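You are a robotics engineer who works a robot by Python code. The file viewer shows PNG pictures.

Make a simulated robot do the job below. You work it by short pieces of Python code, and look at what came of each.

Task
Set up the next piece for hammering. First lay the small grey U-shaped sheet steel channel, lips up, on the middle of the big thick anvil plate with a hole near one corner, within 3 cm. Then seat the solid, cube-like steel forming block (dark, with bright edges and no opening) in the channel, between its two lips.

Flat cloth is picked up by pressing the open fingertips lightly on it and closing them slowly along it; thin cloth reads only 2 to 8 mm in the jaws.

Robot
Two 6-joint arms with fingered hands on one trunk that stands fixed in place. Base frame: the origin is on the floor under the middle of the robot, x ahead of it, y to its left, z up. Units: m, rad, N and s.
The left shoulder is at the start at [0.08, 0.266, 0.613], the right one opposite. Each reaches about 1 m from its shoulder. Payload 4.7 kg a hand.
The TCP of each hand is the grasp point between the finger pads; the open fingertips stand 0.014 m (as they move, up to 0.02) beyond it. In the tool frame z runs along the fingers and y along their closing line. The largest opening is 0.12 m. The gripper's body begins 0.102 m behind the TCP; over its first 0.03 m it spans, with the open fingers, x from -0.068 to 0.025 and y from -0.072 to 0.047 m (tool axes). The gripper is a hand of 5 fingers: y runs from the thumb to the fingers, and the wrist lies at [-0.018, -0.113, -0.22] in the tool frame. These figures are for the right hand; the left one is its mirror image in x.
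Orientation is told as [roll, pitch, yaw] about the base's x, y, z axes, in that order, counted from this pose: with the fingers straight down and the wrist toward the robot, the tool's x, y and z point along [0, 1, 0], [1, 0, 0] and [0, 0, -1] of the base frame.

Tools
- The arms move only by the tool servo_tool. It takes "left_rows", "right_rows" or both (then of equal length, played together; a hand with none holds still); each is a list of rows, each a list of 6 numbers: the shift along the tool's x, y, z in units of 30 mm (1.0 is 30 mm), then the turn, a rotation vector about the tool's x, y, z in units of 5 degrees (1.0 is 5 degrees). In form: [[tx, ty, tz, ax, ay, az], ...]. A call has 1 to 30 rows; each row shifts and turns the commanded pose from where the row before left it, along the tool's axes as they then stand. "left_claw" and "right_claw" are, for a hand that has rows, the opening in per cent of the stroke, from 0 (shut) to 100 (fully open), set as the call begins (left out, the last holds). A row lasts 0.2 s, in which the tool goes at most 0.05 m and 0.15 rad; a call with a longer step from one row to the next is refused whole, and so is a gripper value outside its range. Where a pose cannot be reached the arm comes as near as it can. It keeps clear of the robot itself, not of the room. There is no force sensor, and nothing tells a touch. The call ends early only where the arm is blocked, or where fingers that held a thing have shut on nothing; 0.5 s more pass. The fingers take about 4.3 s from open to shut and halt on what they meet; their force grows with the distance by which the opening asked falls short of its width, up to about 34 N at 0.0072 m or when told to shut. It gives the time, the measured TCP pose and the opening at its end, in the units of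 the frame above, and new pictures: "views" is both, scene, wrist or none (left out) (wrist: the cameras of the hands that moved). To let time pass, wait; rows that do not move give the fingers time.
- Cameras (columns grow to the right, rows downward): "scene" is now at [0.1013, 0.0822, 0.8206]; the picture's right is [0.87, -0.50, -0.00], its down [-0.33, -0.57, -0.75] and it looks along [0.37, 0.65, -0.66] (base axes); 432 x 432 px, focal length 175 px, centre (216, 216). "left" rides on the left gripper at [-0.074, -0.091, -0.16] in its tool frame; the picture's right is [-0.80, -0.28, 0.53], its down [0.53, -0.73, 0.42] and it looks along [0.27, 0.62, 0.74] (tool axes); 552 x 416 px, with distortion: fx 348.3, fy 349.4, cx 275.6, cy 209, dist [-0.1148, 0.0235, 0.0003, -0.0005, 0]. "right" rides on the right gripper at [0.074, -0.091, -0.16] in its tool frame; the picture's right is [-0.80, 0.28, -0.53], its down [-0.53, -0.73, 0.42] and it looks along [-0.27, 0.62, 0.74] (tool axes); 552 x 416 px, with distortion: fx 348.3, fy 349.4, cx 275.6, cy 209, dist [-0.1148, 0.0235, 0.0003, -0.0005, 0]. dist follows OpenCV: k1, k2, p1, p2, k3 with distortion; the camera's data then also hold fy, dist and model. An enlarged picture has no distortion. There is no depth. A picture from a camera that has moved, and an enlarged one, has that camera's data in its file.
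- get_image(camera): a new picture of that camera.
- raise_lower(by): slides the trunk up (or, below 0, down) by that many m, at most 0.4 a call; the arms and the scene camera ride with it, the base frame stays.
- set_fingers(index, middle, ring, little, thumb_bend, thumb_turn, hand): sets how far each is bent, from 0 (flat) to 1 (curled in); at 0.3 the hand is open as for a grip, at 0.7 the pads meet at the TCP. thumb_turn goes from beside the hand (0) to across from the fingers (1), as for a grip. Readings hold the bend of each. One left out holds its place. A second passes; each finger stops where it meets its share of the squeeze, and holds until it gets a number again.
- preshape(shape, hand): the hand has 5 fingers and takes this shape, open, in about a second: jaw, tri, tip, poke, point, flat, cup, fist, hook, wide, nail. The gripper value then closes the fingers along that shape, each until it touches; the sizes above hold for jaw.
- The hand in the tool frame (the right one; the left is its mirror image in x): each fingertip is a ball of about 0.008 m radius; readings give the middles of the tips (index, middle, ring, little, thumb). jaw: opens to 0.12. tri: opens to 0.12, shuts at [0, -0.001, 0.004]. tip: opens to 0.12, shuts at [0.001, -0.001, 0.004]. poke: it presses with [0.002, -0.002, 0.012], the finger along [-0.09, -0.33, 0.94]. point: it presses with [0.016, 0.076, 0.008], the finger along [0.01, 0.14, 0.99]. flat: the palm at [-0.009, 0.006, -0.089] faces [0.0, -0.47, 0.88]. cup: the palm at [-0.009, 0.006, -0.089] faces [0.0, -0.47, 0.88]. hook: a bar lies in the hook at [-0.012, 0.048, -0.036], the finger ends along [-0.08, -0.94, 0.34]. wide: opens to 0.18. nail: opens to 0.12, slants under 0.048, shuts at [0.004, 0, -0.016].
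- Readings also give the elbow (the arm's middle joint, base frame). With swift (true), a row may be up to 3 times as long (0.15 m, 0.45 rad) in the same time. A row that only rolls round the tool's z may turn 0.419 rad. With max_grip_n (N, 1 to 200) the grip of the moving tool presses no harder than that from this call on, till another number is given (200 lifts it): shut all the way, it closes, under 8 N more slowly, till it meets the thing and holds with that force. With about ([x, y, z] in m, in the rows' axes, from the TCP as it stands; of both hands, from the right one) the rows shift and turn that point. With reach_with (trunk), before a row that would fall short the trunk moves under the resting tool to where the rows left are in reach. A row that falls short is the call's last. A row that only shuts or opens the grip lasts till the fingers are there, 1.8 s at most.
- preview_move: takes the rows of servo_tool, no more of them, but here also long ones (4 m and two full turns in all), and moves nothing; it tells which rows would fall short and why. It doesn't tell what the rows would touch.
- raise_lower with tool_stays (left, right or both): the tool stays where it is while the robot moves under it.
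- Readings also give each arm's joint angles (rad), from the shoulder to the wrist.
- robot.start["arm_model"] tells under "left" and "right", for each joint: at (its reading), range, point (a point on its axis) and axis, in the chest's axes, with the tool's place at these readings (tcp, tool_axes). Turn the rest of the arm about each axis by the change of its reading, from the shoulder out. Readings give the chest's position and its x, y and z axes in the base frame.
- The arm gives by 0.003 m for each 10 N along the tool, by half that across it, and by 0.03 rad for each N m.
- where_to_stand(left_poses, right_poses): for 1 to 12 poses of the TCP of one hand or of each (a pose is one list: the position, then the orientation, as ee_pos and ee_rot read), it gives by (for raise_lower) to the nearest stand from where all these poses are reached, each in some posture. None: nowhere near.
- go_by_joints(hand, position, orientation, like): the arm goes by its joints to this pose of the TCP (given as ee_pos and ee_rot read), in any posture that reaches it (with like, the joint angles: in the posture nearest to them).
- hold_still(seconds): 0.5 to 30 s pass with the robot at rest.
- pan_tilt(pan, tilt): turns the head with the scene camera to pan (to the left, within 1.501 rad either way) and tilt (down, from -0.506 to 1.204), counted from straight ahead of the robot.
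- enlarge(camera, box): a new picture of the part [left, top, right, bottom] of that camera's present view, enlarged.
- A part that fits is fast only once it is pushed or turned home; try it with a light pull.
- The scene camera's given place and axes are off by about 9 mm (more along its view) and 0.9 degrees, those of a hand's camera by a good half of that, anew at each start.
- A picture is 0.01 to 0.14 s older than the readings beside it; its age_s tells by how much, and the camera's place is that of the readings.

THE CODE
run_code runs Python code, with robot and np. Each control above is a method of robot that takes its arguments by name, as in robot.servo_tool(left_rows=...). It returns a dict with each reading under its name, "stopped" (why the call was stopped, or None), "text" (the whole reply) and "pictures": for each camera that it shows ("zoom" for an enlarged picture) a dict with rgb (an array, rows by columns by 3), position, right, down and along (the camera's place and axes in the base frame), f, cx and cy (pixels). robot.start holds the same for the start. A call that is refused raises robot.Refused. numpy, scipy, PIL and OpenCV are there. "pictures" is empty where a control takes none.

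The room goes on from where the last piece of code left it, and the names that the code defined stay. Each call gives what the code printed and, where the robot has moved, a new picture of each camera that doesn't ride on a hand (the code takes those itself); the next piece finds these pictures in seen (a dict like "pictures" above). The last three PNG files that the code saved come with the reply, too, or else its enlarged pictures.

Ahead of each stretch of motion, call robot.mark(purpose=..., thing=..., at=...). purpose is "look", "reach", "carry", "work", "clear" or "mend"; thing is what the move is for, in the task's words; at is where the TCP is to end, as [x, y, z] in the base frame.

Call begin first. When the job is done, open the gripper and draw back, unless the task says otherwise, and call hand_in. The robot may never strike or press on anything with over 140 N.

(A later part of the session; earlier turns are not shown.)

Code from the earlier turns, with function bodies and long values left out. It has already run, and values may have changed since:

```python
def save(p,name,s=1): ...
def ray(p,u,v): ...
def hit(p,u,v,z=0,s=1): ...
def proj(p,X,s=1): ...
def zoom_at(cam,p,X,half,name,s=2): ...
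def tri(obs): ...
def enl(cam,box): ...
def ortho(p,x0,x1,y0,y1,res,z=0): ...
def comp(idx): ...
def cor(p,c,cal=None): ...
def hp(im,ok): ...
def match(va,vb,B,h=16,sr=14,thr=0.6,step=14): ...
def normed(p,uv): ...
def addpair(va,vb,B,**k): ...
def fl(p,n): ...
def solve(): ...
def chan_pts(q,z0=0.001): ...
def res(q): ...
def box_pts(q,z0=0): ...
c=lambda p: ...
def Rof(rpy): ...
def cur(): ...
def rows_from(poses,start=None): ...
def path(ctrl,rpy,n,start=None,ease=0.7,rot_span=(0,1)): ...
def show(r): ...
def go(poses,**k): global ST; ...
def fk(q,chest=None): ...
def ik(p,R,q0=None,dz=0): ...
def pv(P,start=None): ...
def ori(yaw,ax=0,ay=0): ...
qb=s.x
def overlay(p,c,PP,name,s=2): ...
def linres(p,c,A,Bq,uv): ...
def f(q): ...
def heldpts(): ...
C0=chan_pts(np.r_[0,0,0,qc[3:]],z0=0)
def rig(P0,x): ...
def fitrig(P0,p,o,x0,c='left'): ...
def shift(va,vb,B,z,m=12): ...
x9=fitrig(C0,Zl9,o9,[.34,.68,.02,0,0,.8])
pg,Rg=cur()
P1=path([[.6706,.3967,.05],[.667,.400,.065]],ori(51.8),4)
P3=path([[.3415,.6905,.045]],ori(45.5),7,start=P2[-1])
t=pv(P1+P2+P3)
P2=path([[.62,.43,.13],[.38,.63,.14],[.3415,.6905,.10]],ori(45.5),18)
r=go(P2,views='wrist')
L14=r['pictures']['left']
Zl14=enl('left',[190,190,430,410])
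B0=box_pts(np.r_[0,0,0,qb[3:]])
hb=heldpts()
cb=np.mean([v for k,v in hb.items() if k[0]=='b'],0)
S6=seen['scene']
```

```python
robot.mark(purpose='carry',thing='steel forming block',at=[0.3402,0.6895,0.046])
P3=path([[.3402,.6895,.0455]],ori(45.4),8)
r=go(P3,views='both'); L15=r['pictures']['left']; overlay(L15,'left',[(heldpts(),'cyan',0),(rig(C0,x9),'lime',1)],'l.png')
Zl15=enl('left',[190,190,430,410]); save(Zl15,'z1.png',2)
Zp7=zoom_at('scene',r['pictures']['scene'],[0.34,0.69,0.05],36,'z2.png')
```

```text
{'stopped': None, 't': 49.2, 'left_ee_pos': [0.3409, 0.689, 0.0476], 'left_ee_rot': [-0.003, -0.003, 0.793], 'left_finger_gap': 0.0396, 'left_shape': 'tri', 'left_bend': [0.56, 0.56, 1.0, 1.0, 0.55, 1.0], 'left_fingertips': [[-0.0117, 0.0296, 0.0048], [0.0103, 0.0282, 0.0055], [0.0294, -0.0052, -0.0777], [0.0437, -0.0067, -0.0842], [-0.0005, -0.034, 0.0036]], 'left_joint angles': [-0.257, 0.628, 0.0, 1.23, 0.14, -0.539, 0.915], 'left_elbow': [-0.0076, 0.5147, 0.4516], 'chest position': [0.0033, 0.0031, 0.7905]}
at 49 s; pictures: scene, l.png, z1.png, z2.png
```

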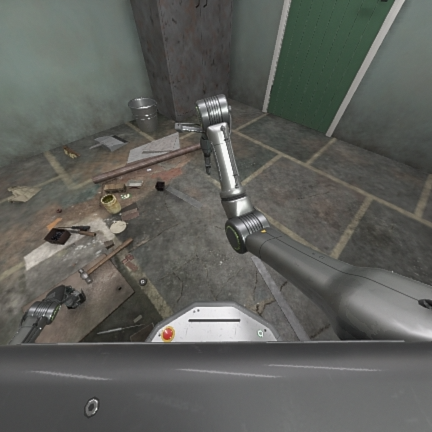

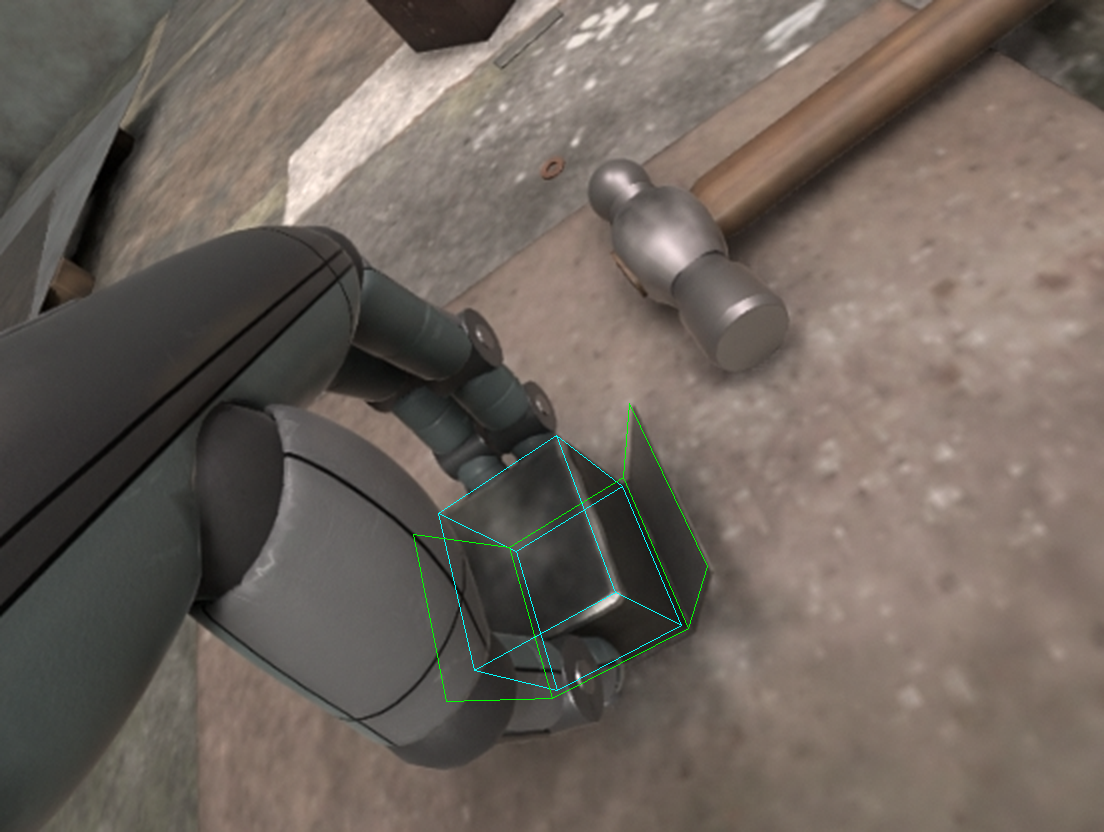

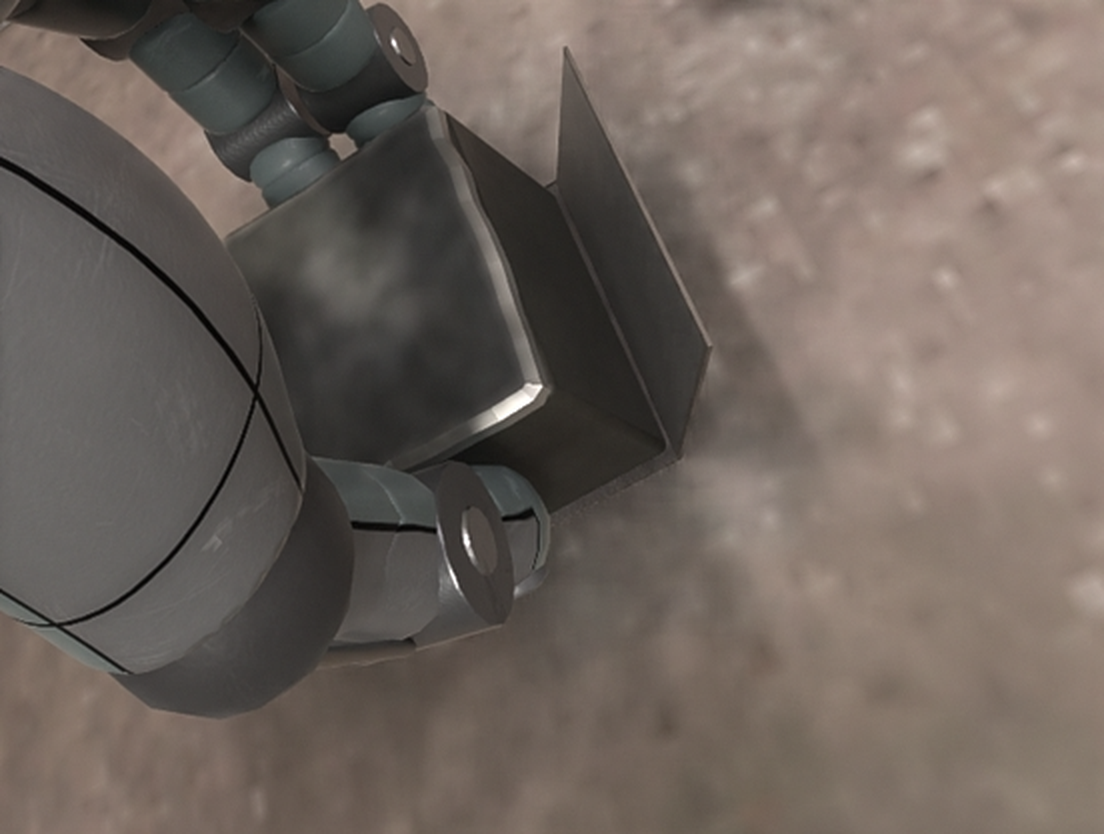

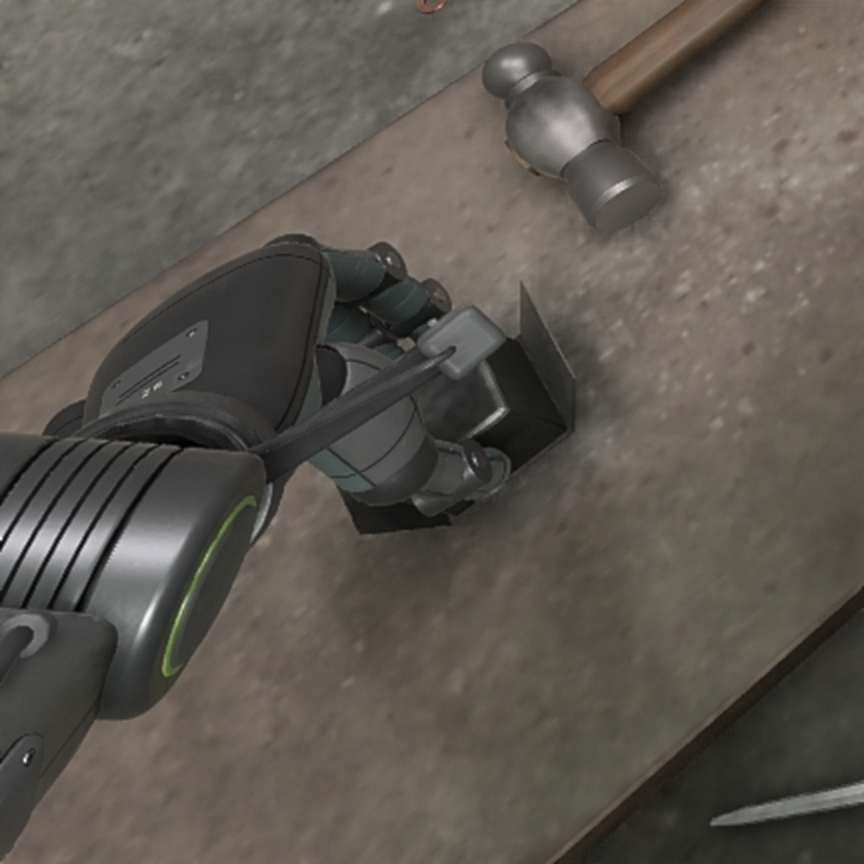

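```python
ST=r=robot.servo_tool(left_rows=[[0,0,0.08,0,0,0]]); show(r)
robot.mark(purpose='clear',thing='steel forming block',at=[0.33,0.69,0.19])
ST=r=robot.servo_tool(left_rows=[[0]*6],left_claw=72); show(r)
if r['left_finger_gap']>0.07:
    p_,_=cur()
    P=path([[p_[0],p_[1],.11],[p_[0],p_[1],.15],[.33,.69,.19]],ori(45.4),9)
    t=pv(P); print(t)
    if t.startswith('every'):
        r=go(P,left_claw=100,views='both'); L16=r['pictures']['left']
        Zl16=zoom_at('left',L16,[0.34,0.69,0.03],70,'z1.png')
        Zp8=zoom_at('scene',r['pictures']['scene'],[0.35,0.67,0.02],60,'z2.png')
        Zp9=zoom_at('scene',r['pictures']['scene'],[0.34,0.69,0.05],36,'z3.png')
```

```text
{'stopped': None, 't': 49.7, 'left_ee_pos': [0.3409, 0.6887, 0.0456], 'left_ee_rot': [-0.001, -0.003, 0.793], 'left_finger_gap': 0.0396, 'left_shape': 'tri', 'left_bend': [0.56, 0.56, 1.0, 1.0, 0.55, 1.0], 'left_fingertips': [[-0.0101, 0.0301, 0.0057], [0.0103, 0.0282, 0.0055], [0.0294, -0.0052, -0.0777], [0.0437, -0.0067, -0.0842], [-0.0005, -0.034, 0.0036]], 'left_joint angles': [-0.253, 0.628, 0.0, 1.225, 0.143, -0.539, 0.909], 'left_elbow': [-0.007, 0.5171, 0.451], 'chest position': [0.0032, 0.0028, 0.7906]}
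{'stopped': None, 't': 51.7, 'left_ee_pos': [0.3421, 0.6886, 0.0446], 'left_ee_rot': [-0.003, -0.003, 0.793], 'left_finger_gap': 0.0884, 'left_shape': 'tri', 'left_bend': [0.41, 0.41, 0.95, 0.97, 0.4, 0.99], 'left_fingertips': [[-0.0113, 0.0517, 0.0049], [0.0102, 0.0501, 0.0044], [0.0297, -0.0078, -0.0653], [0.0431, -0.0095, -0.0747], [0.0002, -0.0522, 0.0037]], 'left_joint angles': [-0.25, 0.625, 0.0, 1.216, 0.14, -0.532, 0.909], 'left_elbow': [-0.0048, 0.5171, 0.4522], 'chest position': [0.0027, 0.0015, 0.7904]}
every row is in reach
{'stopped': None, 't': 54.0, 'left_ee_pos': [0.3281, 0.6911, 0.1907], 'left_ee_rot': [0.006, -0.001, 0.797], 'left_finger_gap': 0.1141, 'left_shape': 'tri', 'left_bend': [0.3, 0.3, 0.95, 0.96, 0.33, 0.97], 'left_fingertips': [[-0.0111, 0.068, 0.0042], [0.0101, 0.069, 0.004], [0.0297, -0.0078, -0.0653], [0.0431, -0.0095, -0.0747], [-0.0005, -0.0687, 0.0027]], 'left_joint angles': [-0.447, 0.878, 0.0, 1.712, 0.255, -0.84, 1.094], 'left_elbow': [-0.0654, 0.5873, 0.5387], 'chest position': [0.0025, 0.0017, 0.7904]}
at 54 s; pictures: scene, z1.png, z2.png, z3.png
```

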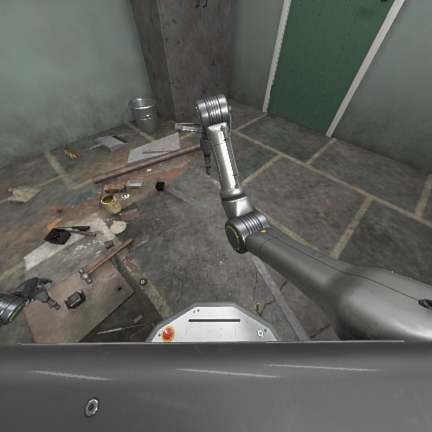

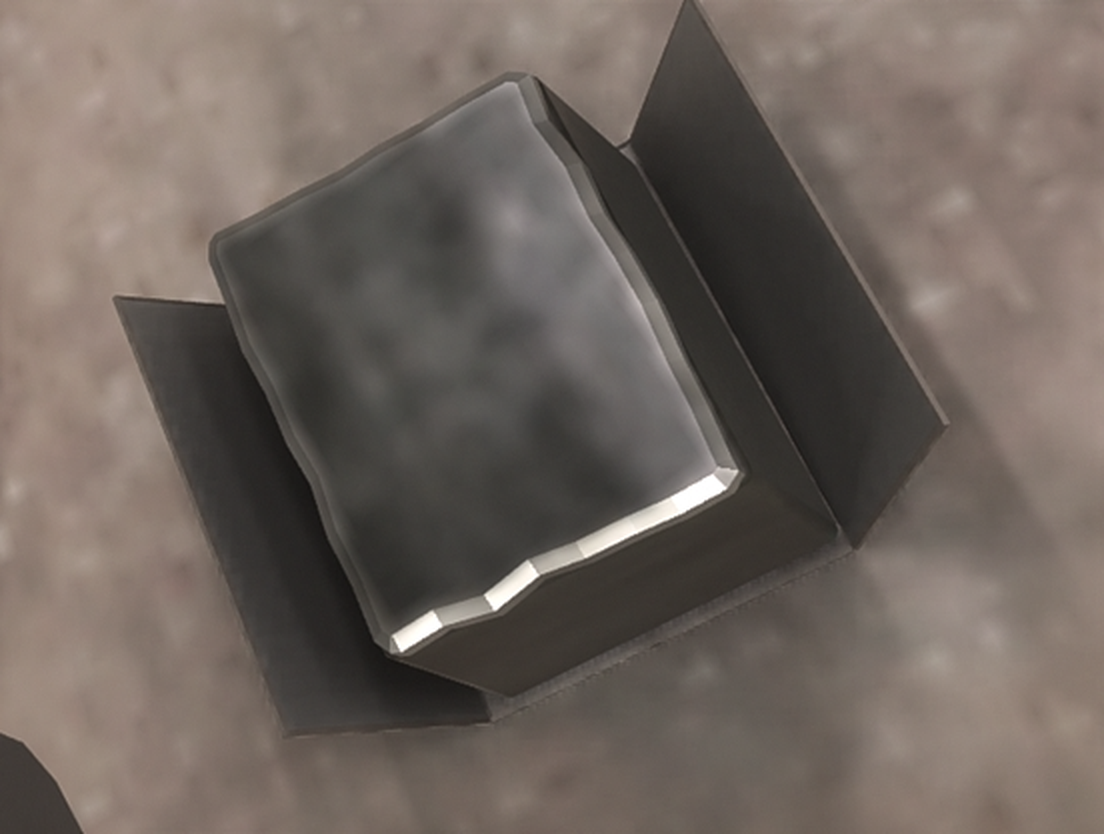

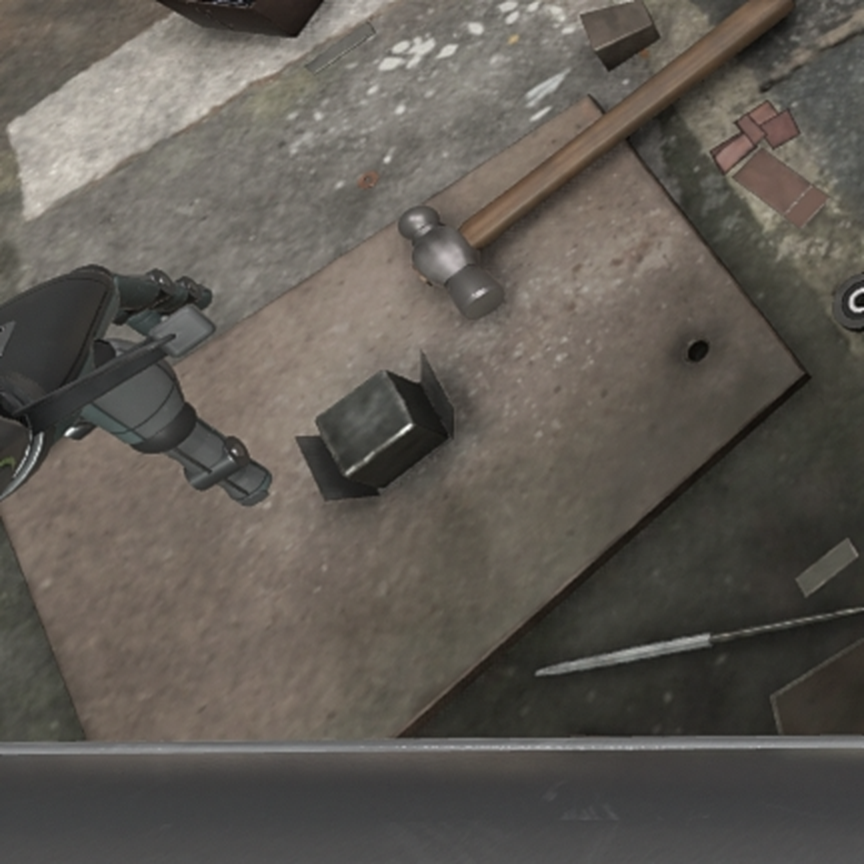

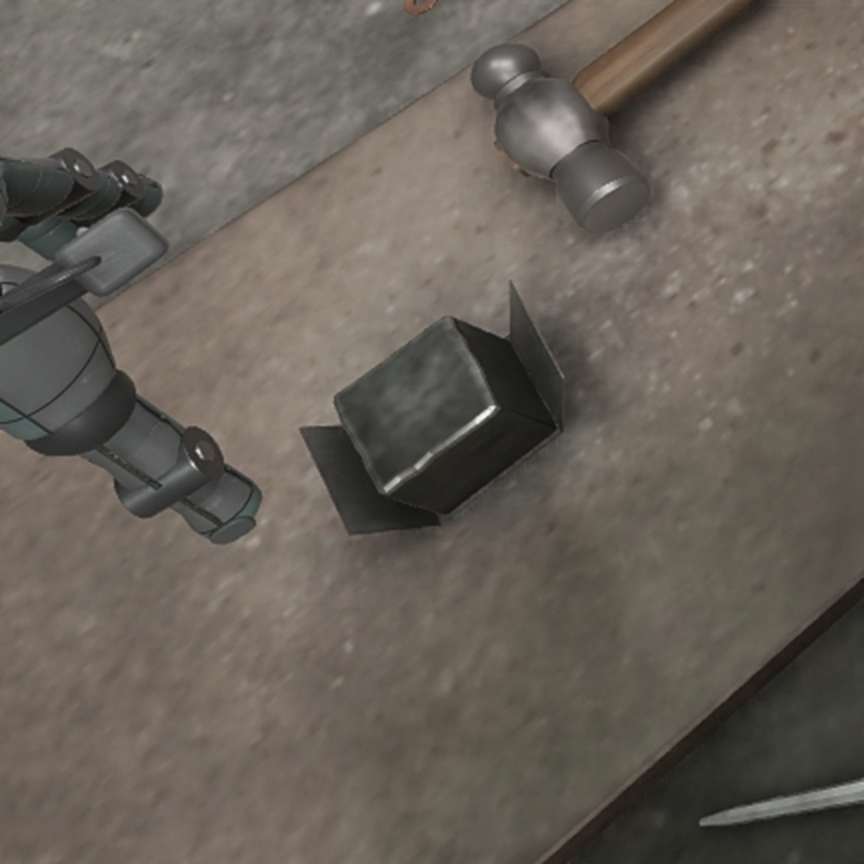

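```python
pc=cor(Zp8,'scene'); H=lambda u,v:hit(pc,u,v,0.016,2)[:2]
def inter(a,b,c_,e): t=np.linalg.solve(np.c_[b-a,c_-e],c_-a); return a+t[0]*(b-a)
A=H(588,95);Bc=H(805,373);Cc=inter(A,H(210,338),H(0,510),H(84,734));Dc=inter(Bc,H(398,734),H(0,510),H(84,734))
mid=(A+Bc+Cc+Dc)/4
pl=cor(Zl16,'left'); ch=(hit(pl,631,141,.0166,2)+hit(pl,491,722,.0166,2))[:2]/2
print(A,Bc,Cc,Dc,mid,ch,np.linalg.norm(mid-ch))
```

```text
[0.5999 0.6556] [0.3807 0.4169] [0.3139 0.9585] [0.0724 0.7007] [0.3417 0.6829] [0.3398 0.6878] 0.005236826768450044
at 54 s; pictures: none, as the robot has not moved
```

Request:
hand_in()

```text
Handed in.
```

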